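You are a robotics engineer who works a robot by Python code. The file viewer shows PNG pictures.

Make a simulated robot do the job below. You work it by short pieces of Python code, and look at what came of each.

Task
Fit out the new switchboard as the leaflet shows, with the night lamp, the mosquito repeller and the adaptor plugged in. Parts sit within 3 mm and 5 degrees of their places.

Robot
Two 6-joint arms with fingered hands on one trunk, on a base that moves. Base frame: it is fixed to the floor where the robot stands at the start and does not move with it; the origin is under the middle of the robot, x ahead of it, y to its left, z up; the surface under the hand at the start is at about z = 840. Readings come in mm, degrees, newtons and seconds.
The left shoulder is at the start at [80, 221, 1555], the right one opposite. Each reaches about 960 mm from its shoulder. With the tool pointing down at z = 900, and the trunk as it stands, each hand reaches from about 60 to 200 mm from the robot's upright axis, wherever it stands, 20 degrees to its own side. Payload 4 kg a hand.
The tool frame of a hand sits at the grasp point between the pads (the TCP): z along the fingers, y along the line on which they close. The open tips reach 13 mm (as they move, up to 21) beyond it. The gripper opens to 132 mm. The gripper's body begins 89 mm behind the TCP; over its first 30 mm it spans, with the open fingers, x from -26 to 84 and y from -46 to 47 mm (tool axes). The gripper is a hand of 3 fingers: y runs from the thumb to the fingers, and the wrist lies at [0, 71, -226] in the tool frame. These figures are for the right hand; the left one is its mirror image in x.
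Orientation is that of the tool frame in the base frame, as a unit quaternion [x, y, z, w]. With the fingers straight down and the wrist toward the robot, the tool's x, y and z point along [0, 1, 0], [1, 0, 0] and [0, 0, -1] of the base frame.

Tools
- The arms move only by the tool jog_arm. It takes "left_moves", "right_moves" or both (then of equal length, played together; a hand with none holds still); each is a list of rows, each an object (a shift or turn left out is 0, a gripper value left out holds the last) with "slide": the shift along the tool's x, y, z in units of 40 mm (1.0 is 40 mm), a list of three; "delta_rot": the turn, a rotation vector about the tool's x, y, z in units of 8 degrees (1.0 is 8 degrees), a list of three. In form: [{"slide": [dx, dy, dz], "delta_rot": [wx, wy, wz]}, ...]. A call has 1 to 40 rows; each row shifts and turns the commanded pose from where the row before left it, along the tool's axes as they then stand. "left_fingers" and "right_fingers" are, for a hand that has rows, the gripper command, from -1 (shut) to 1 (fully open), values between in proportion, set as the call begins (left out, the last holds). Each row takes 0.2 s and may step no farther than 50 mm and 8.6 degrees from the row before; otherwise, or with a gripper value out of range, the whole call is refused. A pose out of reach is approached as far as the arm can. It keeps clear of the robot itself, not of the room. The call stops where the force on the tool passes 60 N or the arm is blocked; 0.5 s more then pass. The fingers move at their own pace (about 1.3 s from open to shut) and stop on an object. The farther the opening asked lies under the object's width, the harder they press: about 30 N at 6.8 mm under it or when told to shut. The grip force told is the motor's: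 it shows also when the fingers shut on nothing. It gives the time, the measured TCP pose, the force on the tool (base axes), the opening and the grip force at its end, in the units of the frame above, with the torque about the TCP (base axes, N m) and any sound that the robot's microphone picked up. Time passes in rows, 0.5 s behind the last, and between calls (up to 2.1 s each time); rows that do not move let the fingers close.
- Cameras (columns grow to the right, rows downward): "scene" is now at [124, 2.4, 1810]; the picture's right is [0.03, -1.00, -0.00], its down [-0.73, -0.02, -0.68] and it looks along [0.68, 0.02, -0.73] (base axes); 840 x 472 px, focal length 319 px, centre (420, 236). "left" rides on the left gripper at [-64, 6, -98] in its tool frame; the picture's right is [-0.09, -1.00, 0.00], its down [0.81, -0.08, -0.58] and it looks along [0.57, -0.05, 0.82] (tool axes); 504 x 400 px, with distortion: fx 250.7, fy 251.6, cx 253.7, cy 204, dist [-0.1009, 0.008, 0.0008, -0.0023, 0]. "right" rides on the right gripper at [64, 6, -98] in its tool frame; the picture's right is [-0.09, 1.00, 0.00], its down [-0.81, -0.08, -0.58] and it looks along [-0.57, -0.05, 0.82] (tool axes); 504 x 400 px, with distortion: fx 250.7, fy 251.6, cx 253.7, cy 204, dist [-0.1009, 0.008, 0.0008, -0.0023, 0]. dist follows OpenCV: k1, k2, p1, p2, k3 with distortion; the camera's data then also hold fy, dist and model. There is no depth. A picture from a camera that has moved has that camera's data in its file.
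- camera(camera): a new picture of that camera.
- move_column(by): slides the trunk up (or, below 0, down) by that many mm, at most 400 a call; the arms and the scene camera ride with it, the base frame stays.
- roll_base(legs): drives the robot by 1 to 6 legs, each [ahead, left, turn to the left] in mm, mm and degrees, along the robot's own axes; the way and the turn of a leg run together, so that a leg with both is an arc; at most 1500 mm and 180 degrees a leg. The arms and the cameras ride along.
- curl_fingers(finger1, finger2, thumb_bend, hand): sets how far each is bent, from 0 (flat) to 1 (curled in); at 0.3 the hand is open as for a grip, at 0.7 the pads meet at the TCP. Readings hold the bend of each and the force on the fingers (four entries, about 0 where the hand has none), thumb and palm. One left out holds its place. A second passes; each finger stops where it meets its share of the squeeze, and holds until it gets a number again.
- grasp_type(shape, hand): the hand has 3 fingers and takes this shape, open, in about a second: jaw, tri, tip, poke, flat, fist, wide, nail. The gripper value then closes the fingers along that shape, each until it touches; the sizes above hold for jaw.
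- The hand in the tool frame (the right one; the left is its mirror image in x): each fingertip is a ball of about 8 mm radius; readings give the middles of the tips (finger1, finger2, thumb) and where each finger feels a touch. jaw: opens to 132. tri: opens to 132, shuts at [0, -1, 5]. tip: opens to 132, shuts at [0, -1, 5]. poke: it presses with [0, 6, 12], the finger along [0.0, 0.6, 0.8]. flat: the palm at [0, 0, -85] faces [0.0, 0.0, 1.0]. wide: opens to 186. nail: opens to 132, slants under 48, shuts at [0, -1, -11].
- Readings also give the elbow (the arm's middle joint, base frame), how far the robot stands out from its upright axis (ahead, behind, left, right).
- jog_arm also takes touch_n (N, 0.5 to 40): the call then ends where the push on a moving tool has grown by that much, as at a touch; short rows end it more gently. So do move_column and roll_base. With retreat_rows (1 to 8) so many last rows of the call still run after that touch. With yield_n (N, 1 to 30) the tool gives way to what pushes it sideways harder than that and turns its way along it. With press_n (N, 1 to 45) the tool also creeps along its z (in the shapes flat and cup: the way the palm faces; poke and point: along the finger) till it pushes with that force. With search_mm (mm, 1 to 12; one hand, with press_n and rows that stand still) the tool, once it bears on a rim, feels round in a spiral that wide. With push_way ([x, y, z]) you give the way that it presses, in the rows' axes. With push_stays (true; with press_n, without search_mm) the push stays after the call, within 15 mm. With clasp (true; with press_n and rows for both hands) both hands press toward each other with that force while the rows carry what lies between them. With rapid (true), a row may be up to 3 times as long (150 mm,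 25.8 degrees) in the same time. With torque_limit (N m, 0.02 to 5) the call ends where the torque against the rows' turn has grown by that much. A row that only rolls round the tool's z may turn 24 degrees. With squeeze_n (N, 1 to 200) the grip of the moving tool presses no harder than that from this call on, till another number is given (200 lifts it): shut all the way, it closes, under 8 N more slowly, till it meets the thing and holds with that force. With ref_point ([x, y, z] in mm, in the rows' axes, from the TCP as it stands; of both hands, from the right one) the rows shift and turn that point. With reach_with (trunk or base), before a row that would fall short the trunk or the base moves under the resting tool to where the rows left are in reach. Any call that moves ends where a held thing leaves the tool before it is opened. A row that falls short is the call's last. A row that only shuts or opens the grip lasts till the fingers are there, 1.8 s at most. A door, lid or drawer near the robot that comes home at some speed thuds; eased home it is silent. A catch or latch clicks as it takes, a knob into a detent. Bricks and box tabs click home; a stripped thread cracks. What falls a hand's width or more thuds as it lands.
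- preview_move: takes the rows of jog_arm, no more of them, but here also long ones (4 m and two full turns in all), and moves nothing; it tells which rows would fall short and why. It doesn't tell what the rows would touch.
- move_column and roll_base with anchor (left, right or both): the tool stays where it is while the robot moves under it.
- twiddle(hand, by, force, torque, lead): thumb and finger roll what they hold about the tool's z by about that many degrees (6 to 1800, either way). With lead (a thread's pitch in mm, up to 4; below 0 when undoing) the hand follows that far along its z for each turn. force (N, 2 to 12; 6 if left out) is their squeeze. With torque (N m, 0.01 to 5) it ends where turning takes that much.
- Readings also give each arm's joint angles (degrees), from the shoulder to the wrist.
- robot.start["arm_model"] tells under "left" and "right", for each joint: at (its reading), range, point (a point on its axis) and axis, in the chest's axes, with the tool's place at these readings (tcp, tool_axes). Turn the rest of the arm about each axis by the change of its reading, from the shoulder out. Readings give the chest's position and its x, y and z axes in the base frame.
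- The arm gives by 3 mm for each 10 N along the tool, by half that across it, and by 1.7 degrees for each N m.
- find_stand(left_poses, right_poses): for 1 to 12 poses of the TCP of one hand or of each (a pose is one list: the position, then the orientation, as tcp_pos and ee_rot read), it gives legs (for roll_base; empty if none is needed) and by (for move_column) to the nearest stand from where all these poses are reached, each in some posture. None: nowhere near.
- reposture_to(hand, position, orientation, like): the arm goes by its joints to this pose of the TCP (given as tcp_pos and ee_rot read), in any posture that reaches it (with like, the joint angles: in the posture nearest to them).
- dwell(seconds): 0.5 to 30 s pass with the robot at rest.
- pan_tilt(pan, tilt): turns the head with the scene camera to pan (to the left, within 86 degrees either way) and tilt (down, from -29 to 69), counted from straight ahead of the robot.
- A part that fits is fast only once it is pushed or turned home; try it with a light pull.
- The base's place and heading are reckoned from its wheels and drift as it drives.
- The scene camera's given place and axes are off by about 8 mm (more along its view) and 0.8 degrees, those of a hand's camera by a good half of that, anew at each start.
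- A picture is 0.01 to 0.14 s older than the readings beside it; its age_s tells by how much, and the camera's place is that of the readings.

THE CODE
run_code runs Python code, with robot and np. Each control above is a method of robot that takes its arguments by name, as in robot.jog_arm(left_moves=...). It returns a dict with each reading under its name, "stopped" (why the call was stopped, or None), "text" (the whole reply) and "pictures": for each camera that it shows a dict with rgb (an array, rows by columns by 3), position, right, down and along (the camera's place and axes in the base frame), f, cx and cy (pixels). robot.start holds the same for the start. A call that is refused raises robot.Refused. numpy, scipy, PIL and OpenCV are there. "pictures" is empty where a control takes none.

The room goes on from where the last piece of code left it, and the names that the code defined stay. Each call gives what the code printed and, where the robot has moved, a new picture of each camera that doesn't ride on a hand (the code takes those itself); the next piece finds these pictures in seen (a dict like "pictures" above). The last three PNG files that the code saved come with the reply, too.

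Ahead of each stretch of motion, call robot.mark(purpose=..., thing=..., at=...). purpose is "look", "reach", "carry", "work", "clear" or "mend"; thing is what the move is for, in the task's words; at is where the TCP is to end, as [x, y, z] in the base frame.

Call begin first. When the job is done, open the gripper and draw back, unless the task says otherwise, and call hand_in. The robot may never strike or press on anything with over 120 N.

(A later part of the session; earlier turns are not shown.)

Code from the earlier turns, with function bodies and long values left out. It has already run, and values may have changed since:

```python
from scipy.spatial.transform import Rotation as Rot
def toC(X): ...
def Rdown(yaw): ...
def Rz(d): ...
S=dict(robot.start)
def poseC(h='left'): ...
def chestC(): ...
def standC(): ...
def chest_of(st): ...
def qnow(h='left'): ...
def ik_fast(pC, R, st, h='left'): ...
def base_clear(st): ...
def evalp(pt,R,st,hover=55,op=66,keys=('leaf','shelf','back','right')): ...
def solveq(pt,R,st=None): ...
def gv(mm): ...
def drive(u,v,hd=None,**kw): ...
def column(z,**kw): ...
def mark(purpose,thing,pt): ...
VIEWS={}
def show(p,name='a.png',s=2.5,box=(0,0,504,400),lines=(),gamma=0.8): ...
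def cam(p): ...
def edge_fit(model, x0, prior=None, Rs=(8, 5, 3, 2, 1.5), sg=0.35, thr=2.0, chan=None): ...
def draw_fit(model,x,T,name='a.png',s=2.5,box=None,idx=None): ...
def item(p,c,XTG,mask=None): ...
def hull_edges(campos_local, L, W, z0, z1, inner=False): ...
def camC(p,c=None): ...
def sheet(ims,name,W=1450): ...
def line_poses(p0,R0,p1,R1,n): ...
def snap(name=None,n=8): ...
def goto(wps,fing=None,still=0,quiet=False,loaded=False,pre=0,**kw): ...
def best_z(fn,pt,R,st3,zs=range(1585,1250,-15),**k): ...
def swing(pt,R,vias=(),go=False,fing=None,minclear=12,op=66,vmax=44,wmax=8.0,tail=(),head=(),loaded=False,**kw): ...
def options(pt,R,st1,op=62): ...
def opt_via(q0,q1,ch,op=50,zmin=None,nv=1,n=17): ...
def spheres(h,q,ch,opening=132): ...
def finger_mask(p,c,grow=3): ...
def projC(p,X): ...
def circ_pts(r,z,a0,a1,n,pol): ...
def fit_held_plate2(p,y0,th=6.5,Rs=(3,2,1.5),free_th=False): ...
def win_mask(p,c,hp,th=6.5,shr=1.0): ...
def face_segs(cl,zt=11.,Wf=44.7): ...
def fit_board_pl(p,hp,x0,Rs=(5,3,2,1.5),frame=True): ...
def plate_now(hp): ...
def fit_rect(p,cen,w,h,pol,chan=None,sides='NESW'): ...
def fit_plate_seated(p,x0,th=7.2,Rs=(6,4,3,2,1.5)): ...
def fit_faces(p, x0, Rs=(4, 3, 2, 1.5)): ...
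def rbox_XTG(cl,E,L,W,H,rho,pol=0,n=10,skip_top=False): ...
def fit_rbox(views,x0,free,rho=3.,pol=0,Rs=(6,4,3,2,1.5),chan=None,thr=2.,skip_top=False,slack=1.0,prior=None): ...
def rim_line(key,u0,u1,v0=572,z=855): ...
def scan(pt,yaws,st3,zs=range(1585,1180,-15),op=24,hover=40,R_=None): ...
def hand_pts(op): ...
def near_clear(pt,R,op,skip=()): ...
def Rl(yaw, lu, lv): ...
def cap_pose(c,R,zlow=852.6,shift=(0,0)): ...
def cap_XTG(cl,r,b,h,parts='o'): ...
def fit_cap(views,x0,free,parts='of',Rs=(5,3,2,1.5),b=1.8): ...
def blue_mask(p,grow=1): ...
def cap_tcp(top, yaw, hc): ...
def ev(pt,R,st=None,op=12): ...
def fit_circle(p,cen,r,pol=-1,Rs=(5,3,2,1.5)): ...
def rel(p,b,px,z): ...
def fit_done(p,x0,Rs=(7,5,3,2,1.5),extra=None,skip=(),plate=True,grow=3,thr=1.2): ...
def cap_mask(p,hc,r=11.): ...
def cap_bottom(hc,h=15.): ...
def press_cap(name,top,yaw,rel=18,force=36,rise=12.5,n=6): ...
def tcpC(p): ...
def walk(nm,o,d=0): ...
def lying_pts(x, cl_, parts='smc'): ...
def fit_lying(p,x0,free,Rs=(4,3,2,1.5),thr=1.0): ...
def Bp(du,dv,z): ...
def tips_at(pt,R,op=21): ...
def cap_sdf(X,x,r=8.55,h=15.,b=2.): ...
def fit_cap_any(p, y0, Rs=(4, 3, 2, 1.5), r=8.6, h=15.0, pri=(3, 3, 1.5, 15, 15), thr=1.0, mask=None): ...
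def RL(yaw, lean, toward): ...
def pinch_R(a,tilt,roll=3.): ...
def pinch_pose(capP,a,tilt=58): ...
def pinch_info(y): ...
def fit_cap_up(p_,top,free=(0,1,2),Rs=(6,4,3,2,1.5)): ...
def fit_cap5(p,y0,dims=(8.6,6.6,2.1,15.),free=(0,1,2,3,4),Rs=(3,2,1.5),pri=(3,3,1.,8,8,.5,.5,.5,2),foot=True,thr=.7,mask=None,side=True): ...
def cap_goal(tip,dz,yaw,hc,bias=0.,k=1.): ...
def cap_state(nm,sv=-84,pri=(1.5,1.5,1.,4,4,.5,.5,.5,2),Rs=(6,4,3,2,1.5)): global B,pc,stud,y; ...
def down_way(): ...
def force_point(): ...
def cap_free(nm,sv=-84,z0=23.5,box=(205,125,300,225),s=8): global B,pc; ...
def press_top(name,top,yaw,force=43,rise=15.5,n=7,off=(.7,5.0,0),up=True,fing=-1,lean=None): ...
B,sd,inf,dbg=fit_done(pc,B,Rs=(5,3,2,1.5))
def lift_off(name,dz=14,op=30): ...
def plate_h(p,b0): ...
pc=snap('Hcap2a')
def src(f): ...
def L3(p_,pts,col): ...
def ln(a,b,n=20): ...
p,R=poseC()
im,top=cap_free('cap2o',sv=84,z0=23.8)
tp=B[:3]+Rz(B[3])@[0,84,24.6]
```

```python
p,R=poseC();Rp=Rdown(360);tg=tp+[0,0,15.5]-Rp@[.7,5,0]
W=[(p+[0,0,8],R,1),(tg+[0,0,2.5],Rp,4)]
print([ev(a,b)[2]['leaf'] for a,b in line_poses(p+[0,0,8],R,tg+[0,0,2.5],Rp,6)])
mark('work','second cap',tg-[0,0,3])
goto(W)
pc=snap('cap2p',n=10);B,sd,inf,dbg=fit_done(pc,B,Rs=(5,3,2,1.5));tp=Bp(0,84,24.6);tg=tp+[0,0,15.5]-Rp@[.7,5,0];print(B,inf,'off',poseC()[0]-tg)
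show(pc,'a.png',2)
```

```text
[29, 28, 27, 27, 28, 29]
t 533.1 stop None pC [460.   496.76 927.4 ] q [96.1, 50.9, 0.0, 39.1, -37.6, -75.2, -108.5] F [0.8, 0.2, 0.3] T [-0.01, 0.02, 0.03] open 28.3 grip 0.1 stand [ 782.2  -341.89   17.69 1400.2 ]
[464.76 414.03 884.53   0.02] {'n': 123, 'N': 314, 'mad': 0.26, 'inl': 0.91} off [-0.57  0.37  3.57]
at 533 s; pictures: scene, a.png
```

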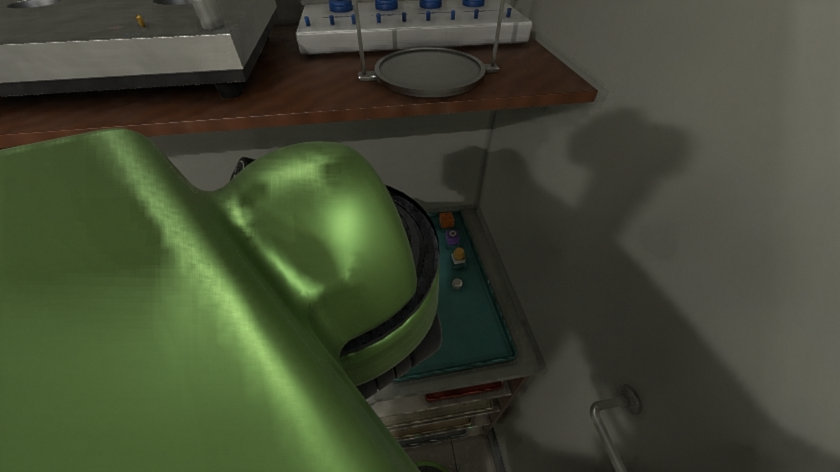

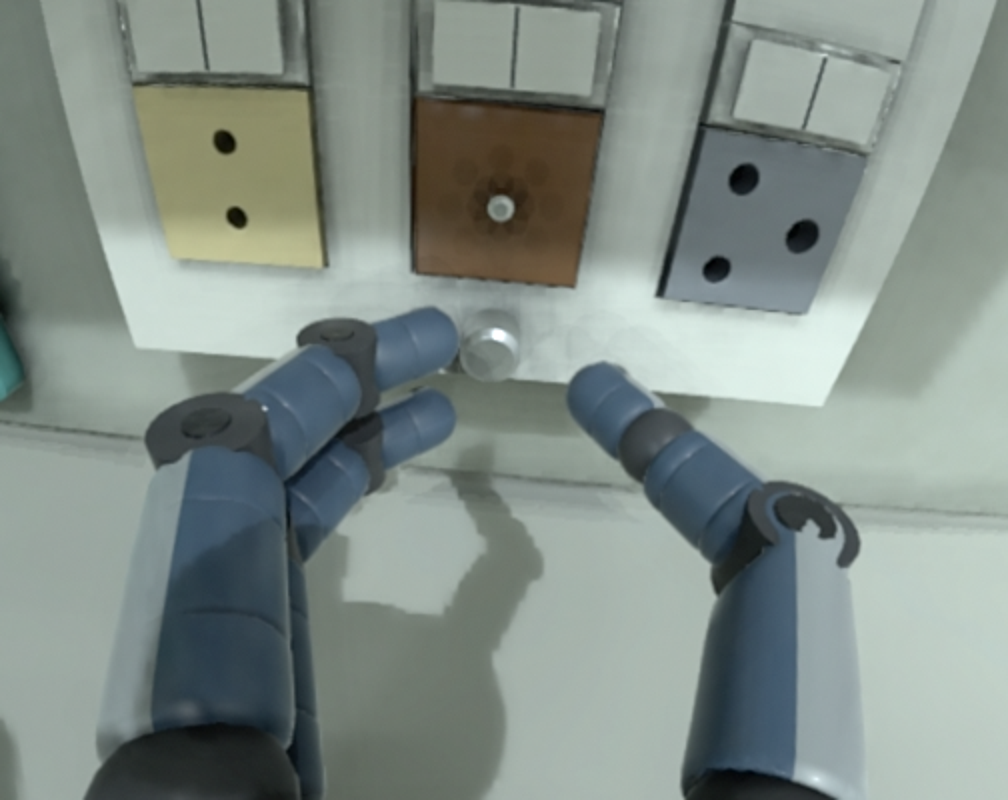

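```python
r=press_top('second cap',tp,360,force=43,up=False,n=8)
```

```text
above [ 1.84 -0.06  1.87] [[-12.0, 16.4, 4.6], [11.9, 15.5, 5.3], [0.1, -15.0, 5.4]] [0.0, 0.0, 0.1, 0.1, 0.0, 0.0]
t 535.6 stop None pC [463.13 497.35 919.2 ] q [96.0, 54.5, 0.0, 29.6, -38.4, -70.5, -104.9] F [0.1, -14.7, 42.5] T [-0.32, -0.08, -0.09] open 0.0 grip 5.1 stand [ 782.34 -342.03   17.69 1400.3 ]
  >> heard: snap
  tips [[-12.2, 9.0, 4.5], [12.6, 7.8, 4.0], [0.4, -4.0, 2.8]] [27.4, 17.2, 0.0, 0.1, 12.0, 0.1] [-1.6  -0.68 10.07] force at [ 1.89 82.92 20.67]
at 536 s; pictures: scene
```

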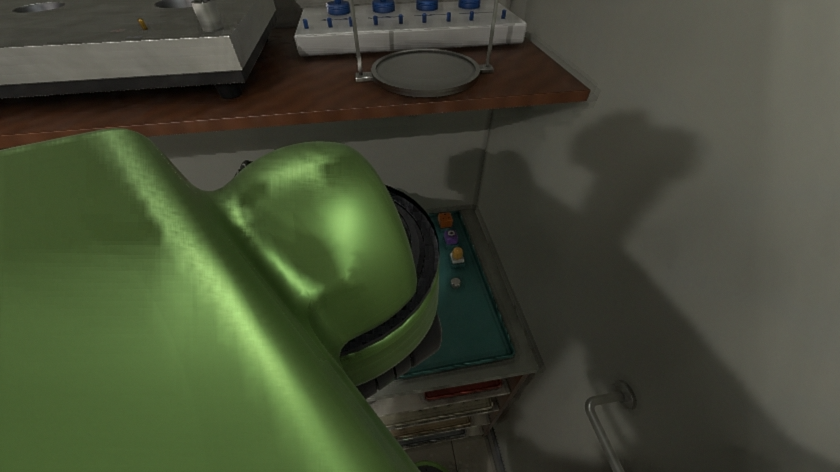

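```python
lift_off('second cap',dz=22,op=40)
im,top=cap_free('cap2q',sv=84,z0=22.5,box=(200,110,300,210));sheet([im,show(pc,None,1.3)],'a.png')
```

```text
t 537.4 stop None pC [463.48 497.12 943.1 ] q [95.8, 50.4, 0.0, 42.5, -37.2, -77.7, -110.2] F [0.1, 0.5, 0.4] T [0.04, 0.01, -0.02] open 37.9 grip 0.1 stand [ 782.27 -341.96   17.69 1399.7 ]
board [465.86 412.71 884.37  -0.02] {'n': 124, 'N': 314, 'mad': 0.24, 'inl': 0.97}
top [ 0.24 -1.43 27.39] {'n': 95, 'N': 98, 'mad': 0.36, 'inl': 0.77} if centred on the stud [ 0.19  0.01 24.56]
at 537 s; pictures: scene, a.png
```

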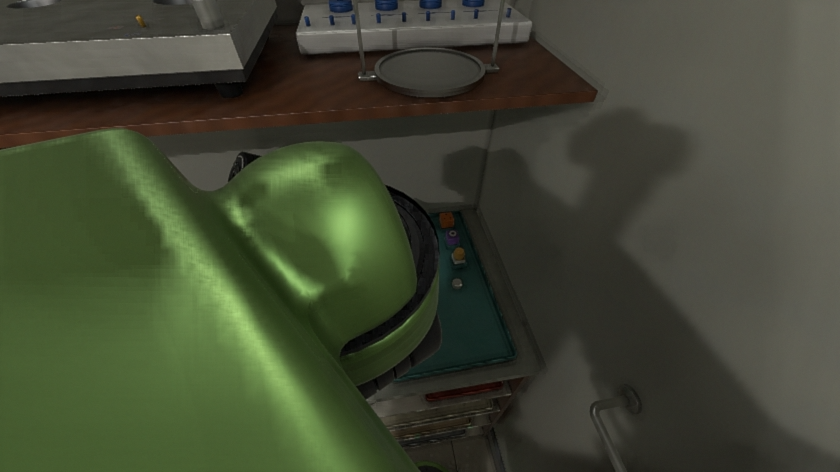

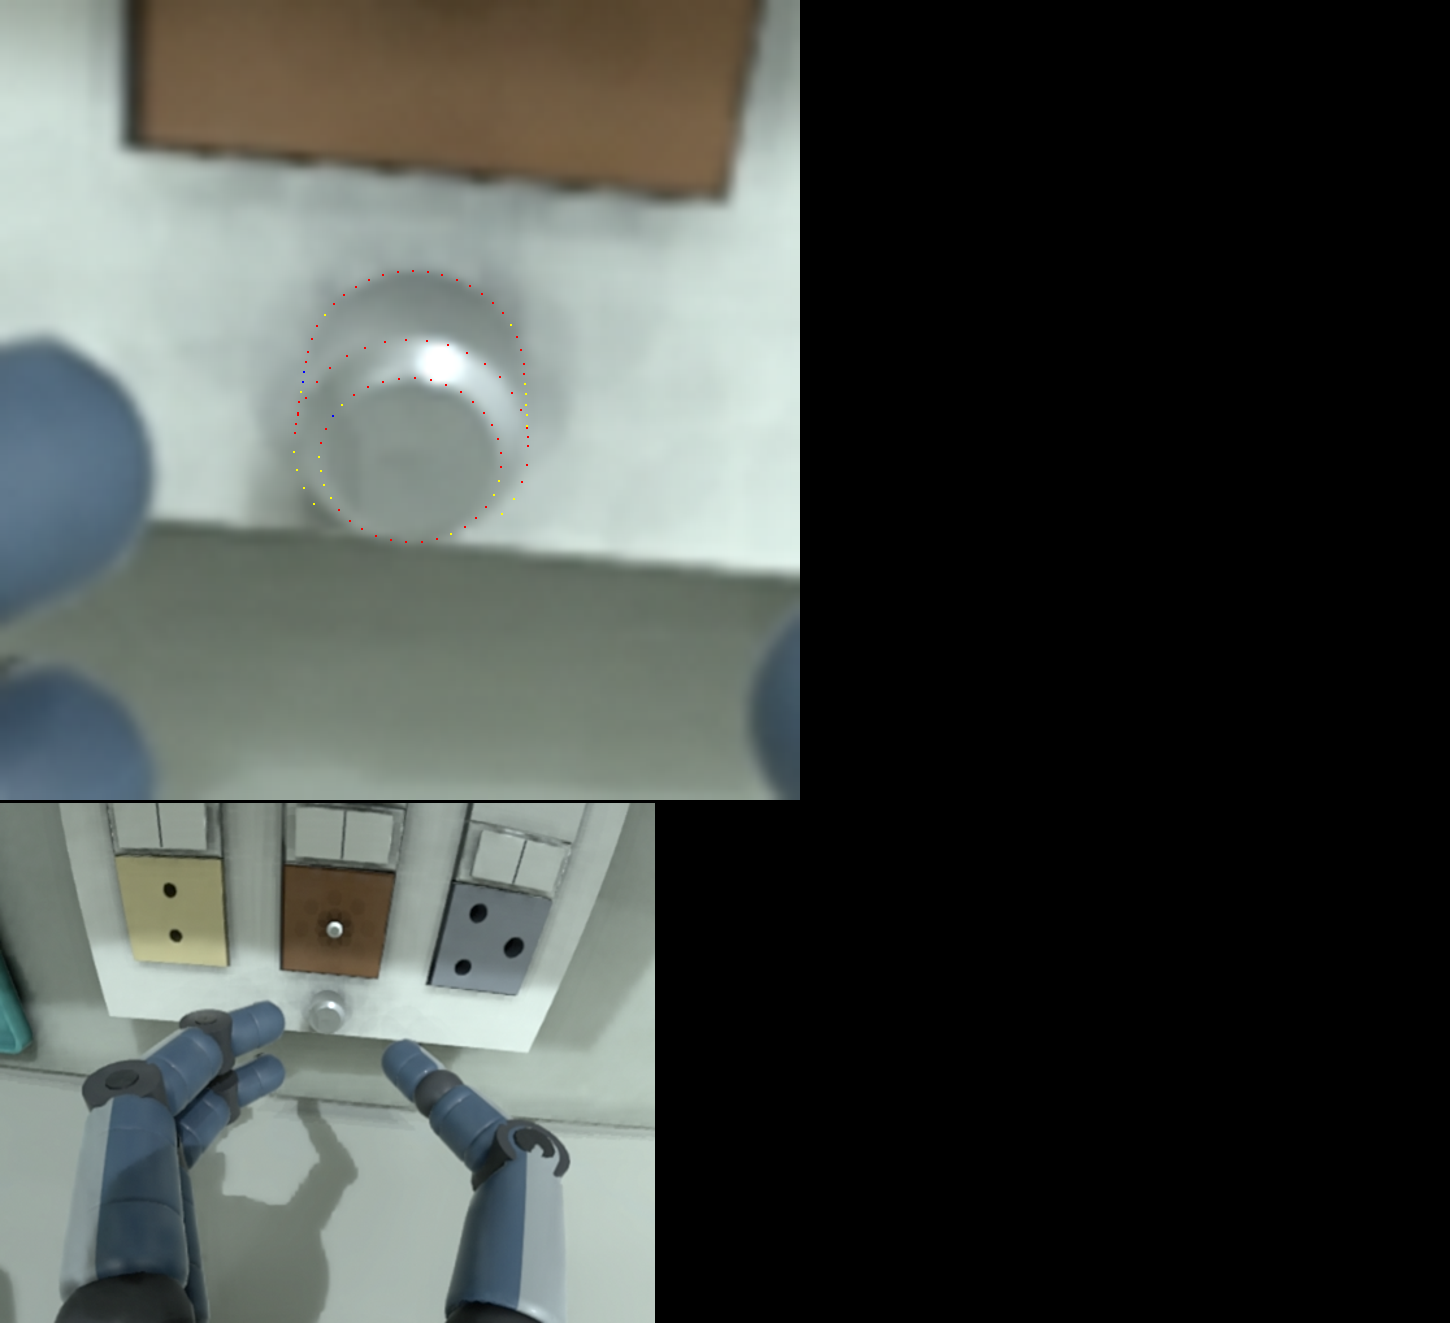

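```python
ims=[]
for nm in ('cap2o','cap2p','cap2q'):
    pv=VIEWS[nm];Bv,sd,inf,dbg=fit_done(pv,B,Rs=(6,5,3,2,1.5))
    top,y,inf2,dbg=fit_cap_up(pv,Bv[:3]+Rz(Bv[3])@[0,84,24],Rs=(3,2,1.5));d=camC(pv)-top;rel_=top-Bv[:3]-Rz(Bv[3])@[0,84,0]
    t=-(rel_[:2]@d[:2])/(d[:2]@d[:2]);print(nm,Bv,rel_,inf2,(rel_+d*t).round(2),(d/d[2]).round(2))
    x=projC(pv,top[None])[0];bx=(int(x[0])-26,int(x[1])-34,int(x[0])+26,int(x[1])+24)
    a=np.linspace(0,2*np.pi,50);c0=Bv[:3]+Rz(Bv[3])@[0,84,8]
    ims.append(show(pv,None,9,bx,lines=[(projC(pv,np.c_[c0[0]+8.6*np.cos(a),c0[1]+8.6*np.sin(a),np.full(50,c0[2])]),(255,0,0))],gamma=1.3))
sheet(ims,'a.png')
print([k for k in VIEWS][-40:])
```

```text
cap2o [465.4  415.29 885.67  -0.08] [-0.09 -0.26 25.36] {'n': 95, 'N': 98, 'mad': 0.32, 'inl': 0.77} [ 0.04 -0.02 24.89] [-0.28 -0.51  1.  ]
cap2p [464.76 414.03 884.53   0.02] [-0.1  -0.43 26.09] {'n': 95, 'N': 98, 'mad': 0.32, 'inl': 0.87} [-0.1   0.   25.34] [-0.   -0.57  1.  ]
cap2q [465.86 412.71 884.37  -0.02] [ 0.24 -1.55 27.68] {'n': 95, 'N': 98, 'mad': 0.37, 'inl': 0.76} [ 0.19  0.01 24.61] [ 0.02 -0.51  1.  ]
['Lc4', 'Lc5', 'Lc6', 'Lc7', 'Lc8', 'Lc9', 'Lc10', 'Lc11', 'Lc12', 'Lc13', 'Lc14', 'Lc15', 'Lc16', 'Lc17', 'Lc18', 'Pc2a', 'Pc2b', 'Pc2c', 'Pc2d', 'Pc2e', 'Pc2f', 'Pc2g', 'Hcap2a', 'cap2a', 'cap2b', 'cap2c', 'cap2d', 'cap2e', 'cap2f', 'cap2g', 'cap2h', 'cap2i', 'cap2j', 'cap2k', 'cap2l', 'cap2m', 'cap2n', 'cap2o', 'cap2p', 'cap2q']
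at 537 s; pictures: a.png
```

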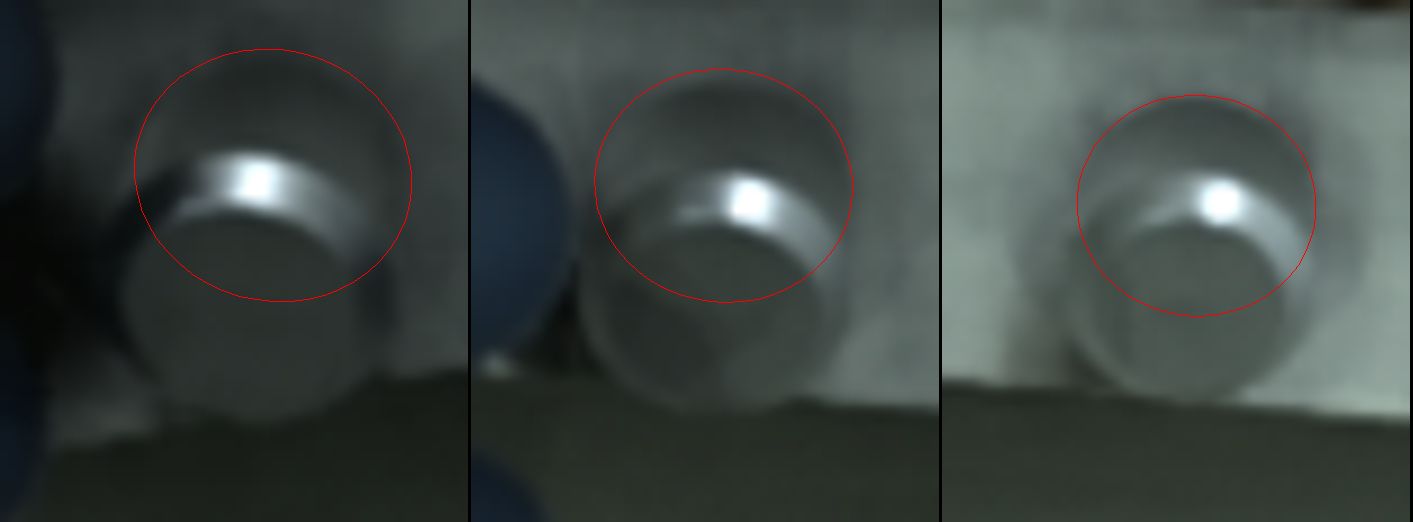

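```python
xa,sd,inf,dbg=fit_rbox([VIEWS['cap2a'],VIEWS['cap2b'],VIEWS['cap2e']],(1058,505.5,897,0,41,41,33.5),[0,1,2,3,4,5],rho=3.);print(xa,sd,inf)
ims=draw_fit(*dbg,None,s=2.2,box=(200,0,420,220));sheet(ims,'a.png')
R270=Rdown(270)
for z in (880,884,888,892):
    for op in (46,50,54):
        for dv in (0,1.5):
            print(z,op,dv,{k:round(v,1) for k,v in near_clear(np.array([1058.3,505.5+dv,z]),R270,op).items() if v<16})
st=standC()
for nm,pt_ in (('ada',[1058.3,505.5,888]),('rep',[1059,426,886]),('lamp',[1059,345.6,875]),('knob',[1034,264,860])):
    print(nm);scan(np.array(pt_,float),[270],st[:3],op=54,hover=45)
for nm,pt_ in (('ada',[396,458.5,920]),('rep',[396,391,918]),('lamp',[536,458.5,907]),('knob',[466,458.5,910])):
    print(nm);scan(np.array(pt_,float),[360],st[:3],op=54,hover=35)
```

```text
[1058.33  502.79  905.49   -0.2    37.2    36.94   33.5 ] [0.29 0.35 0.57 0.08 0.22 0.24] {'n': 174, 'N': 180, 'mad': 0.17, 'inl': 0.99}
880 46 0 {'ada': 2.3, 'adaH': 6.3, 'rep': 3.9, 'backW': 16.0}
880 46 1.5 {'ada': 1.0, 'adaH': 5.5, 'rep': 5.3, 'backW': 14.5}
880 50 0 {'ada': 4.3, 'adaH': 7.5, 'rep': 2.7, 'backW': 15.3}
880 50 1.5 {'ada': 3.0, 'adaH': 6.5, 'rep': 4.1, 'backW': 13.8}
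880 54 0 {'ada': 6.3, 'adaH': 8.8, 'rep': 1.5, 'backW': 14.6}
880 54 1.5 {'ada': 5.0, 'adaH': 7.8, 'rep': 2.9, 'backW': 13.1}
884 46 0 {'ada': 2.3, 'adaH': 9.7, 'rep': 5.4, 'backW': 16.0}
884 46 1.5 {'ada': 1.0, 'adaH': 9.1, 'rep': 6.7, 'backW': 14.5}
884 50 0 {'ada': 4.3, 'adaH': 10.7, 'rep': 4.2, 'backW': 15.3}
884 50 1.5 {'ada': 3.0, 'adaH': 9.9, 'rep': 5.6, 'backW': 13.8}
884 54 0 {'ada': 6.3, 'adaH': 11.8, 'rep': 2.8, 'backW': 14.6}
884 54 1.5 {'ada': 5.0, 'adaH': 11.0, 'rep': 4.3, 'backW': 13.1}
888 46 0 {'ada': 2.3, 'adaH': 13.4, 'rep': 6.2, 'backW': 16.0}
888 46 1.5 {'ada': 1.0, 'adaH': 12.8, 'rep': 7.6, 'backW': 14.5}
888 50 0 {'ada': 4.3, 'adaH': 14.2, 'rep': 4.8, 'backW': 15.3}
888 50 1.5 {'ada': 3.0, 'adaH': 13.5, 'rep': 6.2, 'backW': 13.8}
888 54 0 {'ada': 6.3, 'adaH': 15.2, 'rep': 3.4, 'backW': 14.6}
888 54 1.5 {'ada': 5.0, 'adaH': 14.4, 'rep': 4.8, 'backW': 13.1}
892 46 0 {'ada': 2.3, 'rep': 7.5, 'backW': 16.0}
892 46 1.5 {'ada': 1.0, 'rep': 8.9, 'backW': 14.5}
892 50 0 {'ada': 4.3, 'rep': 6.3, 'backW': 15.3}
892 50 1.5 {'ada': 3.0, 'rep': 7.6, 'backW': 13.8}
892 54 0 {'ada': 6.3, 'rep': 5.0, 'backW': 14.6}
892 54 1.5 {'ada': 5.0, 'rep': 6.3, 'backW': 13.1}
ada
  yaw 270 best ((15, 'back'), 1480, [46, 43, 0, 34, -25, -42, -140]) good z None
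rep
  yaw 270 best ((65, 'right'), 1390, [42, 25, 0, 78, -20, -69, -148]) good z (1570, 1195)
lamp
  yaw 270 best ((65, 'right'), 1420, [37, 14, 0, 89, -23, -69, -143]) good z (1585, 1195)
knob
  yaw 270 best ((90, 'right'), 1465, [33, 1, 0, 95, -27, -65, -136]) good z (1585, 1210)
ada
  yaw 360 best ((32, 'leaf'), 1435, [102, 53, 0, 28, -38, -64, -107]) good z (1435, 1435)
rep
lamp
  yaw 360 best ((61, 'shelf'), 1525, [90, 43, 0, 29, -43, -65, -91]) good z (1525, 1285)
knob
  yaw 360 best ((35, 'leaf'), 1480, [96, 46, 0, 32, -40, -65, -100]) good z (1480, 1465)
at 537 s; pictures: a.png
```

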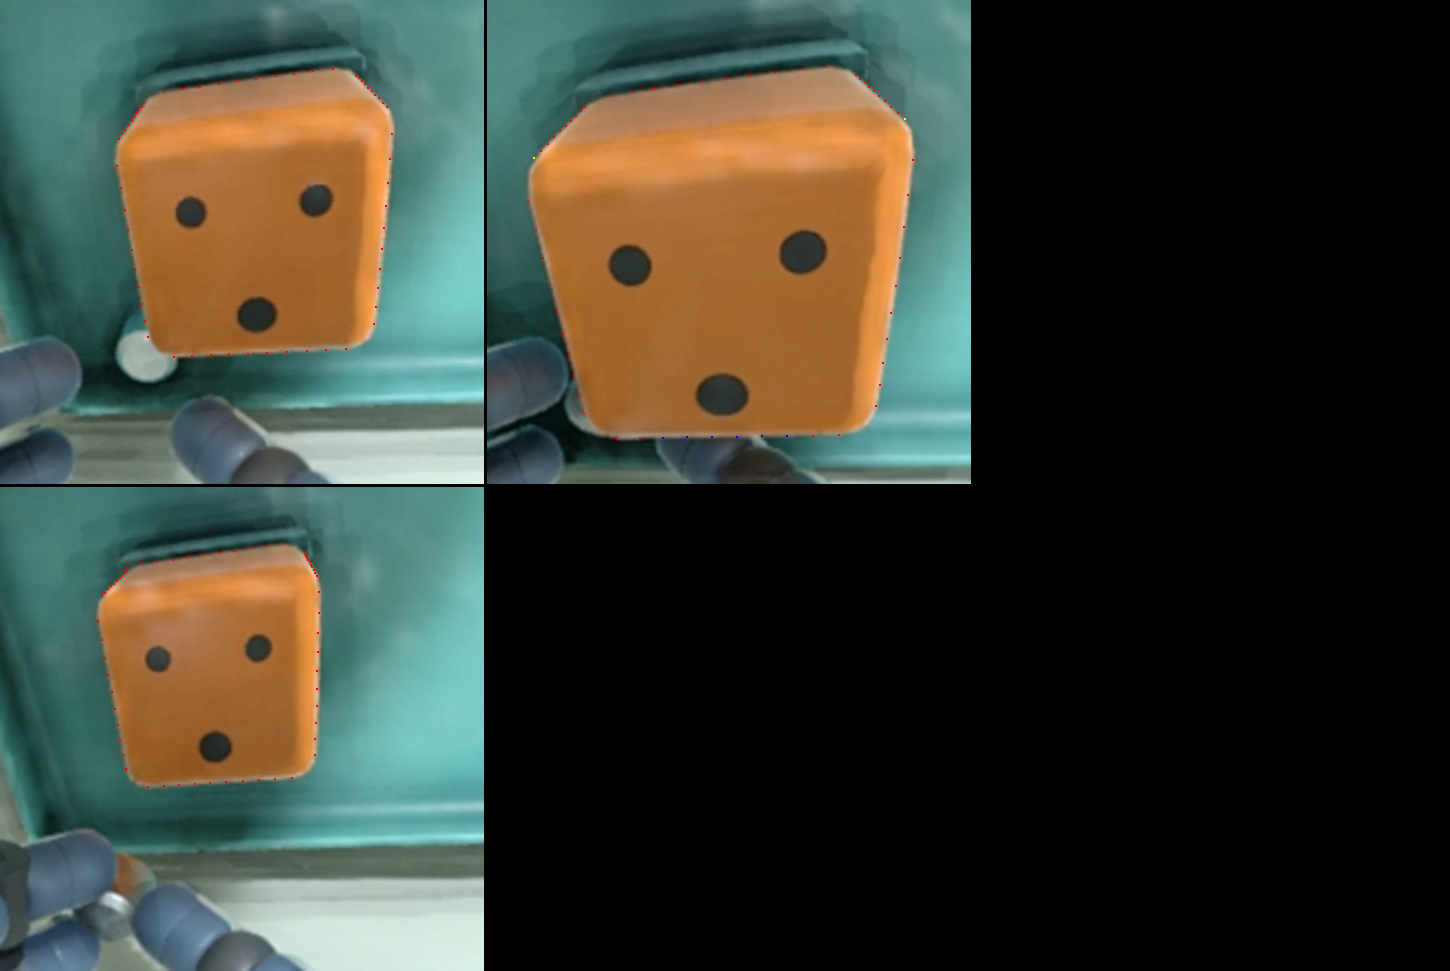

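```python
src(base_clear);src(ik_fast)
import time,itertools
POS={'adaP':([1058.3,505.5,888],270,45),'adaB':([396,458.5,920],360,35),'repP':([1059,426,886],270,45),'repB':([396,391,918],360,35),'lampP':([1059,345.6,875],270,45),'lampB':([536,458.5,907],360,35),'knobB':([466,458.5,910],360,30)}
t0=time.time()
res=[]
for u in (660,690,720,750,782):
  for hd_ in (10,17.7,25,32):
    st3=(u,-343,hd_);bc=base_clear((*st3,1450));row={}
    for k in ('adaP','adaB','repP','repB'):
        pt_,yw,hv_=POS[k];ok=best_z(evalp,np.array(pt_,float),Rdown(yw),st3,zs=range(1570,1340,-20),op=54,hover=hv_)
        g=[t[1] for t in ok if t[0][0]>=(14 if k=='adaP' else 22)];row[k]=(g[0],g[-1]) if g else None
    print(st3,bc,row,round(time.time()-t0))
```

```text
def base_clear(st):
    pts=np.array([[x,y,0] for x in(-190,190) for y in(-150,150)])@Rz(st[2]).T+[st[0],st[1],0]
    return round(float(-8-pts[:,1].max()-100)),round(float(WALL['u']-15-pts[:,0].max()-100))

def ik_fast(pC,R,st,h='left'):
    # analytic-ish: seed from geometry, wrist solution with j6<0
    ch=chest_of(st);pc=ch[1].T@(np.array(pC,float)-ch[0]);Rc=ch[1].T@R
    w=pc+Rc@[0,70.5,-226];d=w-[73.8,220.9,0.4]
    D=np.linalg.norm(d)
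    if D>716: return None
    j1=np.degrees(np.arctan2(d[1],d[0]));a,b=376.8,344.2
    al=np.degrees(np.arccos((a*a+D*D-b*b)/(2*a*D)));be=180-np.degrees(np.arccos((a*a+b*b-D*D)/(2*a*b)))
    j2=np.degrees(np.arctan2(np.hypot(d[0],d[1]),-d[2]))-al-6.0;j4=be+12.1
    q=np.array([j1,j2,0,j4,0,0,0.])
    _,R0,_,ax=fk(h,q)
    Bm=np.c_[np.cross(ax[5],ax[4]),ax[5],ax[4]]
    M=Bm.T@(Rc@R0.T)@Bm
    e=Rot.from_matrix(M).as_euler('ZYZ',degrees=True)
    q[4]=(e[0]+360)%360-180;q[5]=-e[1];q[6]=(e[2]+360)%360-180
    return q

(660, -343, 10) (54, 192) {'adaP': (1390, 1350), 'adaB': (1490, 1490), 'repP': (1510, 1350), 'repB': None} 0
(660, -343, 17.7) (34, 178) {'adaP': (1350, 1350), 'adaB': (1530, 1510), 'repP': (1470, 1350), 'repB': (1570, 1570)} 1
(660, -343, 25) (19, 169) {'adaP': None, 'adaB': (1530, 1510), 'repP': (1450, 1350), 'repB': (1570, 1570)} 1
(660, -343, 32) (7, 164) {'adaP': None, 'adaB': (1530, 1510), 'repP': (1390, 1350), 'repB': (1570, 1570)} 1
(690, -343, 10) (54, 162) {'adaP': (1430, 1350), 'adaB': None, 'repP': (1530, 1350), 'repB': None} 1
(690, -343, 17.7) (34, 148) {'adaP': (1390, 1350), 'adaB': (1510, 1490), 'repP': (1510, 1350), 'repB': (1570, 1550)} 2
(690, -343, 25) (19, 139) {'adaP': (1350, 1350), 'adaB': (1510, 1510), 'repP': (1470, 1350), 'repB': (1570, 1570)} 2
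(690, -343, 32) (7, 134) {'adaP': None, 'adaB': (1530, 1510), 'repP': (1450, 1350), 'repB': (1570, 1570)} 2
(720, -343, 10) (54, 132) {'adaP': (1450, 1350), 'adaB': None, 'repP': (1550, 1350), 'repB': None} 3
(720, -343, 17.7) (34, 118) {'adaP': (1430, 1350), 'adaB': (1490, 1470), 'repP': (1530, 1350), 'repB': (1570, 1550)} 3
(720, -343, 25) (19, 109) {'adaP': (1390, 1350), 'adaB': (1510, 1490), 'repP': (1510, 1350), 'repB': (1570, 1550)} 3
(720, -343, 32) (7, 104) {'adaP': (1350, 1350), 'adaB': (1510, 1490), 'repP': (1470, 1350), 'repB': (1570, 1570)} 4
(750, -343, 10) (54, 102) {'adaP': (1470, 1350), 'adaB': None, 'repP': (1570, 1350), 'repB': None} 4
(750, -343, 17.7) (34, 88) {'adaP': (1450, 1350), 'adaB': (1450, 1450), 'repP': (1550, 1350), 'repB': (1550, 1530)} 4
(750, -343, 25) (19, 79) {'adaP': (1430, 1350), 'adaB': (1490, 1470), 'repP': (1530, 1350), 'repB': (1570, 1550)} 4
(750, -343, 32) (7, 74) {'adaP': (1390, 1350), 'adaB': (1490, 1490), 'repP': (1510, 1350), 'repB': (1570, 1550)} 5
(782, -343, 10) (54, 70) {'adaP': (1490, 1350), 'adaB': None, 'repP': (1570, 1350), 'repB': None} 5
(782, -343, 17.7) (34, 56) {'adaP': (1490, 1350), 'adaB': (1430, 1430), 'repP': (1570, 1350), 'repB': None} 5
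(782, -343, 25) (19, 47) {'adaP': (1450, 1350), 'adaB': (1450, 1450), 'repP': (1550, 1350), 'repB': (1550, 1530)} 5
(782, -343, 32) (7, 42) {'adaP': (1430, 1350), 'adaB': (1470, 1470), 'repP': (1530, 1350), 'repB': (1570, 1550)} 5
at 537 s; pictures: none, as the robot has not moved
```

```python
def summ(k,st4,op=54):
    pt_,yw,hv_=POS[k];o=[ev(np.array(pt_,float)+[0,0,dz],Rdown(yw),st4,op) for dz in (0,hv_)]
    if any(x is None for x in o): return None
    return dict(q4=min(x[0][3] for x in o),m=min(x[1] for x in o),**{c:min(x[2][c] for x in o) for c in ('leaf','shelf','back','right')})
def score(d,k):
    if d is None: return -99
    return min((d['q4']-22)*3,(d['m']-1)*4,d['leaf'],d['shelf'],d['right'],d['back']+(20 if k=='adaP' else 0))
out=[]
for u in (730,745,760,775,790):
  for hd_ in (16,19,22,25):
    b={}
    for nm in ('ada','rep'):
        b[nm]=max((min(score(summ(nm+s,(u,-343,hd_,z)),nm+s) for s in 'PB'),z) for z in range(1410,1590,8))
    out.append((min(b['ada'][0],b['rep'][0]),u,hd_,b))
for o in sorted(out,key=lambda t:-t[0])[:10]: print(o)
print([ (z,summ('adaP',(*st[:3],z)),summ('adaB',(*st[:3],z))) for z in (1430,1438)])
```

```text
(29.200000000000003, 775, 22, {'ada': (29.400000000000002, 1450), 'rep': (29.200000000000003, 1546)})
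(25, 790, 25, {'ada': (25, 1442), 'rep': (37, 1538)})
(24.4, 790, 22, {'ada': (25, 1434), 'rep': (24.4, 1538)})
(22, 775, 25, {'ada': (22, 1450), 'rep': (37, 1546)})
(20, 760, 22, {'ada': (20, 1450), 'rep': (34.4, 1546)})
(18, 745, 19, {'ada': (18, 1450), 'rep': (23.2, 1546)})
(18.0, 760, 19, {'ada': (27, 1450), 'rep': (18.0, 1554)})
(13.2, 775, 19, {'ada': (24.300000000000004, 1442), 'rep': (13.2, 1546)})
(12.399999999999999, 730, 16, {'ada': (16, 1450), 'rep': (12.399999999999999, 1554)})
(8.4, 790, 19, {'ada': (20.8, 1426), 'rep': (8.4, 1538)})
[(1430, {'q4': 49.3, 'm': 22.4, 'leaf': 241, 'shelf': 46, 'back': 15, 'right': 65}, {'q4': 30.1, 'm': 5.1, 'leaf': 28, 'shelf': 103, 'back': 76, 'right': 365}), (1438, {'q4': 47.4, 'm': 22.9, 'leaf': 242, 'shelf': 46, 'back': 15, 'right': 65}, {'q4': 26.4, 'm': 5.1, 'leaf': 35, 'shelf': 92, 'back': 76, 'right': 365})]
at 537 s; pictures: none, as the robot has not moved
```

```python
ST=np.array([775,-343,22,1450.]);hovA=np.array([1058.3-8,505.5,888+48.])
o=options(hovA,R270,ST,op=54)
pr,Rr=poseC('right');el=toC(S['right_elbow']);print('right tcp',pr,'elbow',el,S['right_joint angles'])
def moved(x,s0,s1): return np.r_[Rz(s1[2]-s0[2])[:2,:2]@(x[:2]-s0[:2])+s1[:2],x[2]+s1[3]-s0[3]]
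print(moved(pr,standC(),ST),moved(el,standC(),ST))
L=spheres('right',np.array(S['right_joint angles']),chest_of(ST),20);print(L[:,1].max(),(L[:,1]+L[:,3]).max(),(L[:,0]+L[:,3]).max())
for k in ('lampP','lampB','knobB'): print(k,[(z,summ(k,(*ST[:3],z))) for z in (1500,1520,1546)])
```

```text
ABC {'leaf': 26, 'shelf': 43, 'back': -39, 'right': 9, 'low': -22}
ACB {'leaf': 26, 'shelf': 42, 'back': -39, 'right': 9, 'low': -22}
BAC {'leaf': 16, 'shelf': 43, 'back': -39, 'right': 74, 'low': -22}
BCA {'leaf': 16, 'shelf': 43, 'back': -39, 'right': 74, 'low': 28}
CAB {'leaf': 26, 'shelf': 36, 'back': -39, 'right': 9, 'low': 28}
CBA {'leaf': 26, 'shelf': 43, 'back': -39, 'right': 74, 'low': 28}
q [  40.   40.    0.   52.  -21.  -57. -146.] base (25, 58)
right tcp [ 847.71 -547.93  566.5 ] elbow [ 730.03 -570.07 1081.7 ] [5.1, -37.9, 0.0, 77.3, -1.5, -79.1, -0.9]
[ 855.73 -543.47  616.8 ] [ 740.04 -574.39 1132.  ]
-481.93849420192475 -457.93849420192475 974.4003065974191
lampP [(1500, {'q4': 71.3, 'm': 34.1, 'leaf': 246, 'shelf': 137, 'back': 175, 'right': 64}), (1520, {'q4': 67.0, 'm': 35.8, 'leaf': 253, 'shelf': 137, 'back': 175, 'right': 64}), (1546, {'q4': 60.7, 'm': 38.2, 'leaf': 263, 'shelf': 137, 'back': 175, 'right': 64})]
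lampB [(1500, {'q4': 43.1, 'm': 23.5, 'leaf': 38, 'shelf': 104, 'back': 76, 'right': 373}), (1520, {'q4': 35.9, 'm': 23.5, 'leaf': 52, 'shelf': 82, 'back': 76, 'right': 373}), (1546, None)]
knobB [(1500, {'q4': 29.6, 'm': 17.2, 'leaf': 41, 'shelf': 74, 'back': 76, 'right': 380}), (1520, None), (1546, None)]
at 537 s; pictures: none, as the robot has not moved
```

```python
mark('reach','adaptor',[1058.3,505.5,888])
column(1450);drive(775,-343,22)
vias=opt_via(qnow(),solveq(hovA+[-10,0,14],R270),chestC(),op=52,zmin=948,nv=2)
swing(hovA+[-10,0,14],R270,vias=vias,tail=[(hovA,R270)],op=52)
```

```text
t 538.6 stop None pC [465.08 496.42 991.6 ] q [95.8, 50.4, 0.0, 42.4, -37.2, -77.6, -110.1] F [0.5, 0.2, -0.7] T [0.0, -0.02, 0.01] open 40.2 grip 0.0 stand [ 782.2  -341.89   17.69 1450.  ]
t 539.8 stop None pC [395.9  469.58 992.7 ] q [95.8, 50.4, 0.0, 42.5, -37.2, -77.7, -110.2] F [-0.6, 0.6, -0.2] T [-0.01, 0.04, 0.01] open 40.5 grip 0.1 stand [ 777.59 -342.2    21.99 1449.7 ]
({'leaf': (45, 2), 'shelf': (32, 3), 'counter': (87, 6), 'back': (14, 6), 'right': (92, 3)}, 948, 11)
17 [[391, 468, 992], [502, 503, 964], [619, 521, 950], [745, 518, 948], [853, 502, 948], [952, 500, 948]] every row is in reach
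at 540 s; pictures: scene
```

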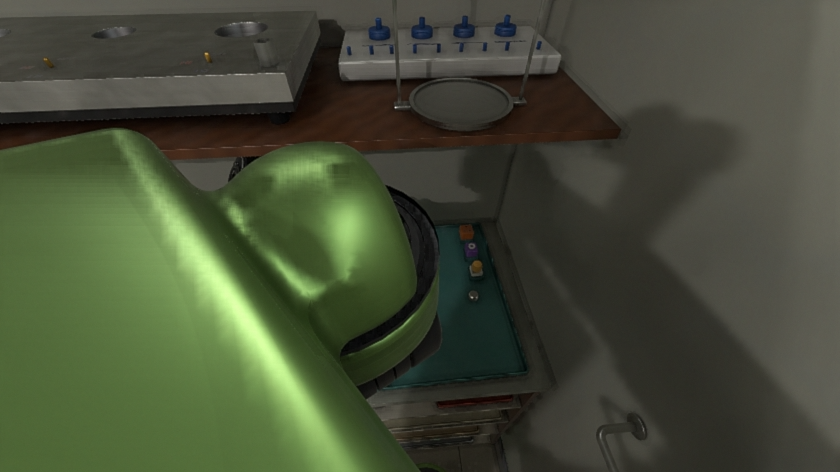

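```python
pv=snap('Bv1',n=12);Bv,sd,inf,dbg=fit_done(pv,B,Rs=(12,8,5,3,2,1.5));print(Bv,inf,B);B=Bv
top,y,inf2,dbg2=fit_cap_up(pv,Bp(0,84,24),Rs=(3,2,1.5));d=camC(pv)-top;rel_=top-Bp(0,84,0);print(rel_,inf2,d/d[2],'at u=0:',rel_-d*rel_[0]/d[0])
show(pv,'a.png',2.6)
hovA=np.array([1050,496,888+48.]);h0=hovA+[-14,-4,12]
vias=opt_via(qnow(),solveq(h0,R270),chestC(),op=52,zmin=948,nv=2)
swing(h0,R270,vias=vias,tail=[(hovA,R270)],op=52)
```

```text
[465.81 414.31 883.82   0.13] {'n': 165, 'N': 314, 'mad': 0.12, 'inl': 0.99} [465.86 412.71 884.37  -0.02]
[-0.57 -1.02 26.08] {'n': 88, 'N': 98, 'mad': 0.28, 'inl': 0.78} [-0.33 -0.51  1.  ] at u=0: [ 0.   -0.13 24.33]
({'leaf': (40, 2), 'shelf': (35, 3), 'counter': (87, 6), 'back': (28, 6), 'right': (96, 3)}, 948, 11)
17 [[391, 468, 992], [496, 491, 964], [608, 504, 950], [734, 501, 948], [844, 487, 949], [944, 486, 948]] every row is in reach
at 540 s; pictures: scene, a.png
```

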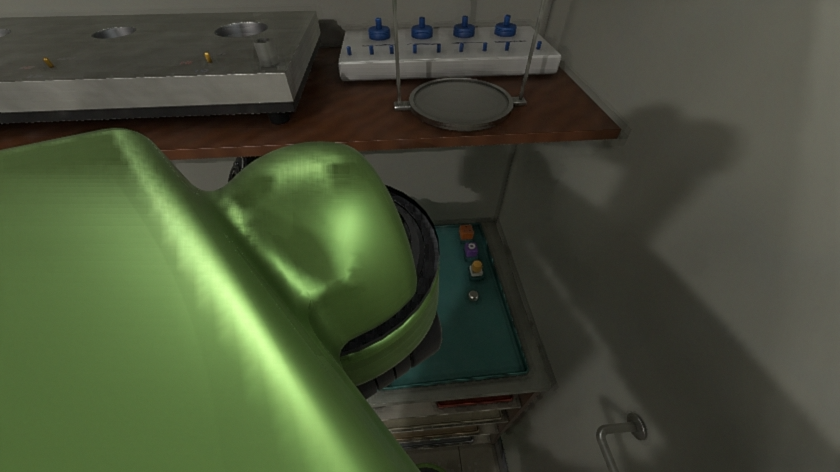

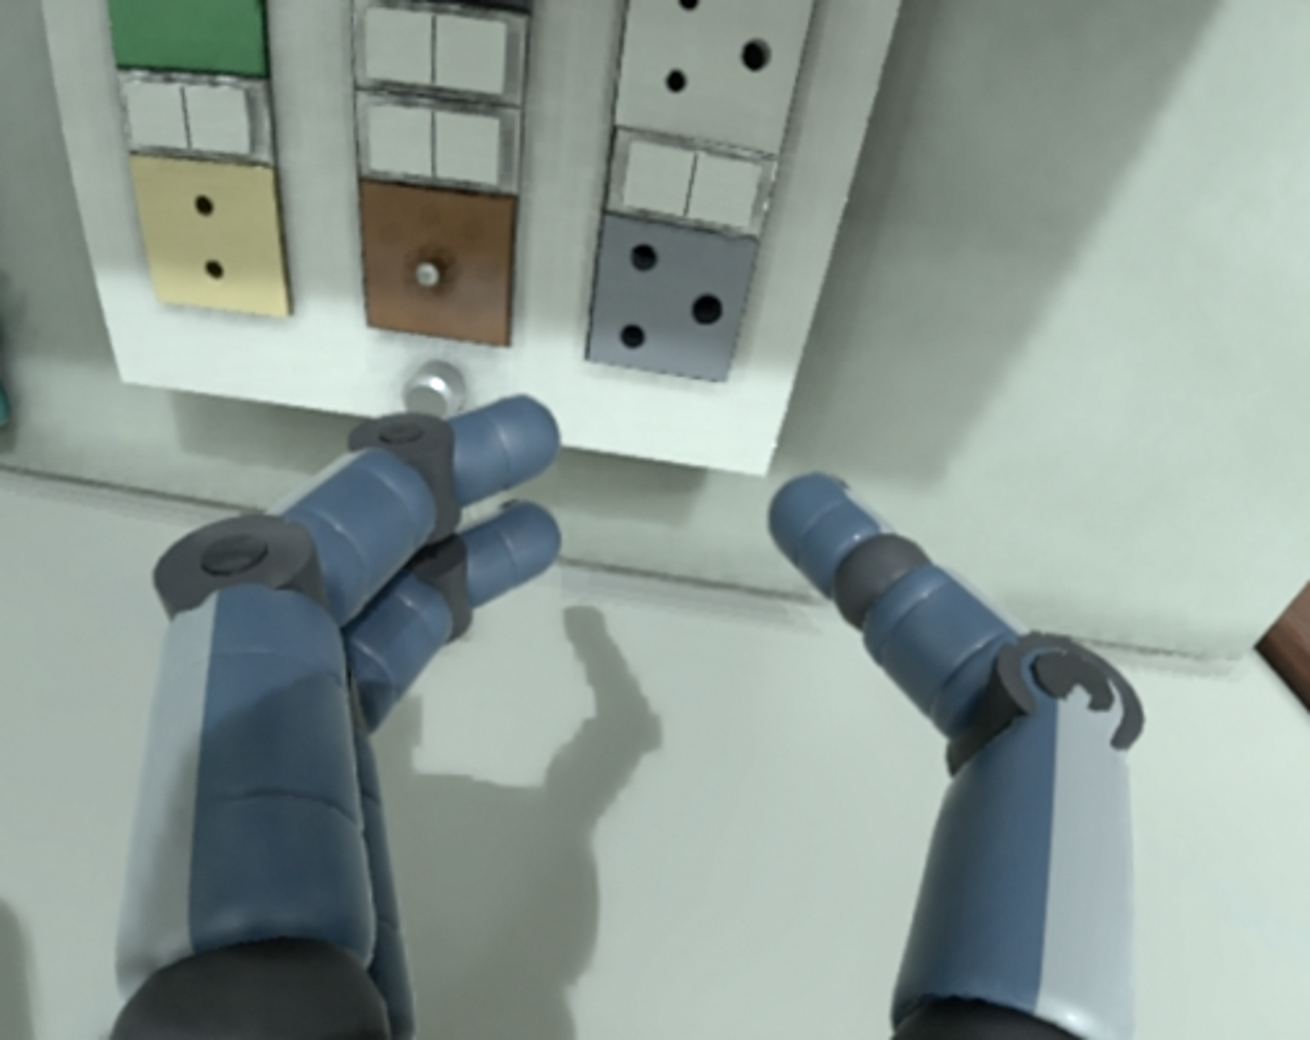

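```python
swing(h0,R270,vias=vias,tail=[(hovA,R270)],op=52,go=True,fing=gv(51))
pv=snap('ada1',n=12)
xa,sd,inf,dbg=fit_rbox([pv,VIEWS['cap2a'],VIEWS['cap2b']],(1058,505.5,897,0,41,41,33.5),[0,1,2,3,4,5,6],rho=3.,Rs=(10,6,4,3,2,1.5));print(xa,sd,inf)
ims=draw_fit(*dbg,None,s=2.4,box=(130,0,430,260));sheet(ims[:1]+[show(pv,None,1.4)],'a.png')
```

```text
({'leaf': (40, 2), 'shelf': (35, 3), 'counter': (87, 6), 'back': (28, 6), 'right': (96, 3)}, 948, 11)
t 544.1 stop None pC [1049.39  493.22  935.4 ] q [40.4, 36.5, 0.0, 58.3, -20.2, -59.8, -147.8] F [0.0, -0.4, 0.9] T [0.01, 0.0, 0.0] open 51.0 grip 0.1 stand [ 777.45 -342.2    21.99 1449.6 ]
[1059.21  506.53  896.12   -0.28   41.79   41.13   39.68] [0.33 0.34 0.65 0.08 0.26 0.26 0.33] {'n': 171, 'N': 180, 'mad': 0.14, 'inl': 0.89}
at 544 s; pictures: scene, a.png
```

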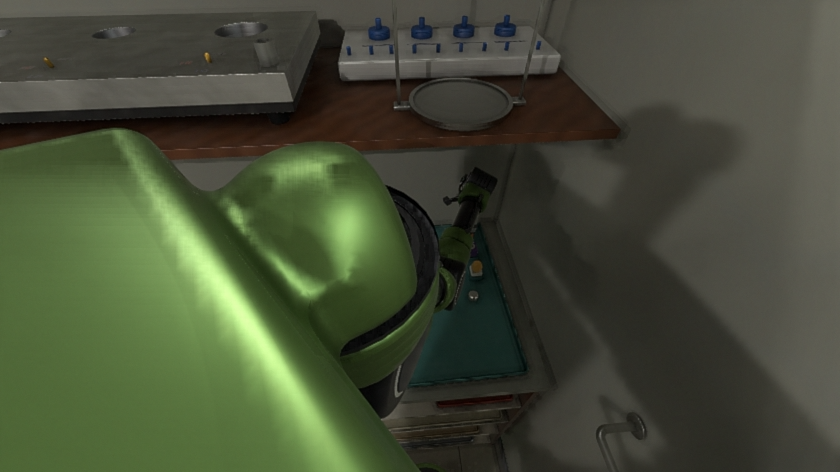

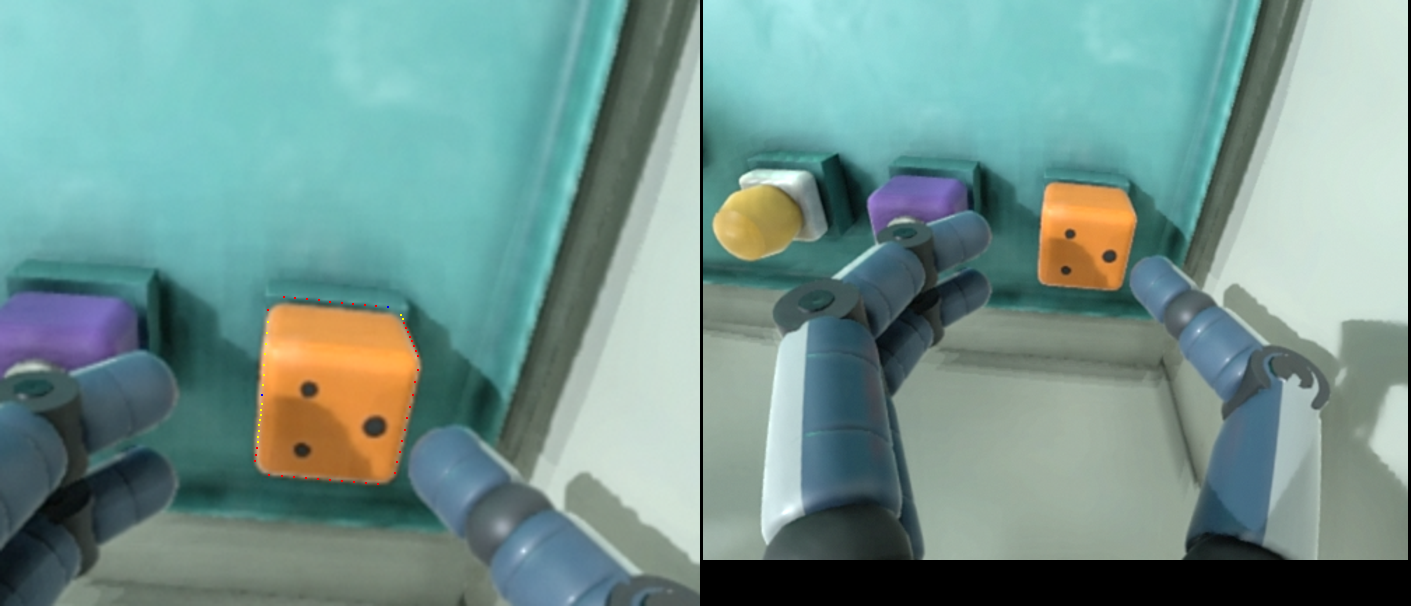

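```python
def plug_R(x): return Rot.from_rotvec(np.radians([x[4],x[5],0])).as_matrix()@Rz(x[3])
def ada_marks(g): return [((-g[0],g[1],0),g[3],-1),((g[0],g[1],0),g[3],-1),((0,g[2],0),g[4],-1)]
def fit_plug(views,x0,free,marks,chan,Rs=(6,4,3,2,1.5),pri=None,slack=1.,thr=1.5,grow=1,pol=1,maskf=None,extra=None,skip_top=False):
    # x: u,v,ztop,yaw,rx,ry, L,W,H,rho, mark parameters...
    x0=np.array(x0,float);free=list(free);cs=[cam(p) for p in views];mk=[(finger_mask(p,c,grow) if maskf is None else maskf(p,c)) for p,c in zip(views,cs)];cc=[camC(p,c) for p,c in zip(views,cs)];nf=len(free);nv=len(views) if len(views)>1 else 0
    y=np.r_[x0[free],np.zeros(3*nv)];xi=x0[free].copy();pr=np.full(len(x0),30.) if pri is None else np.r_[pri,np.full(len(x0)-len(pri),30.)]
    for rs_ in (Rs,Rs[-3:]):
        E=[hull_edges(plug_R(x0).T@(c0-x0[:3]),x0[6]-2*x0[9],x0[7]-2*x0[9],-x0[8]+x0[9],-x0[9]) for c0 in cc]
        def model(y):
            x=x0.copy();x[free]=y[:nf];o=[];M=plug_R(x)
            for k,(p,c,m,c0,e_) in enumerate(zip(views,cs,mk,cc,E)):
                t=x[:3]+(y[nf+3*k:nf+3*k+3] if nv else 0);cl=M.T@(c0-t)
                A=[rbox_XTG(cl,e_,*x[6:10],pol,n=12,skip_top=skip_top)]
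                for c_,r_,pl in marks(x[10:]):
                    a=circ_pts(r_,c_[2],0,340,18,pl);A.append((a[0]+[c_[0],c_[1],0],a[1],a[2]))
                if extra: A+=extra(cl,x)
                X,T,G=[np.concatenate([a[i] for a in A]) for i in range(3)];o.append(item(p,c,(X@M.T+t,T@M.T,G),m))
            return o
        y,sd,inf,T=edge_fit(model,y,lambda y:np.r_[y[nf:]/slack*2,(y[:nf]-xi)/pr[free]],rs_,chan=chan,thr=thr);x0[free]=y[:nf]
    return x0,sd[:nf],inf,(model,y,T)
CH_O=(.5,0,-.5)
vs=[VIEWS[k] for k in('ada1','cap2a','cap2b','cap2e')]
xa,sd,inf,dbg=fit_plug(vs,[1059,506,897,0,0,0,41.3,41.3,34,3,9.5,-8,11,2.3,3.3],[0,1,2,3,6,7,8,9,10,11,12,13,14],ada_marks,CH_O,Rs=(8,6,4,3,2,1.5));print(xa,sd,inf,dbg[1][13:].reshape(-1,3))
ims=draw_fit(*dbg,None,s=4);sheet(ims,'a.png')
```

```text
[1058.95  506.11  897.26   -0.16    0.      0.     41.77   42.02   35.82
    4.92    9.52   -7.85   11.16    2.38    3.35] [0.28 0.31 0.63 0.05 0.25 0.26 0.28 0.11 0.06 0.05 0.08 0.02 0.03] {'n': 491, 'N': 504, 'mad': 0.12, 'inl': 1.0} [[ 0.46 -0.81  0.78]
 [-0.48  0.35 -0.31]
 [ 0.55  0.31 -0.4 ]
 [-0.54  0.16 -0.08]]
at 544 s; pictures: a.png
```

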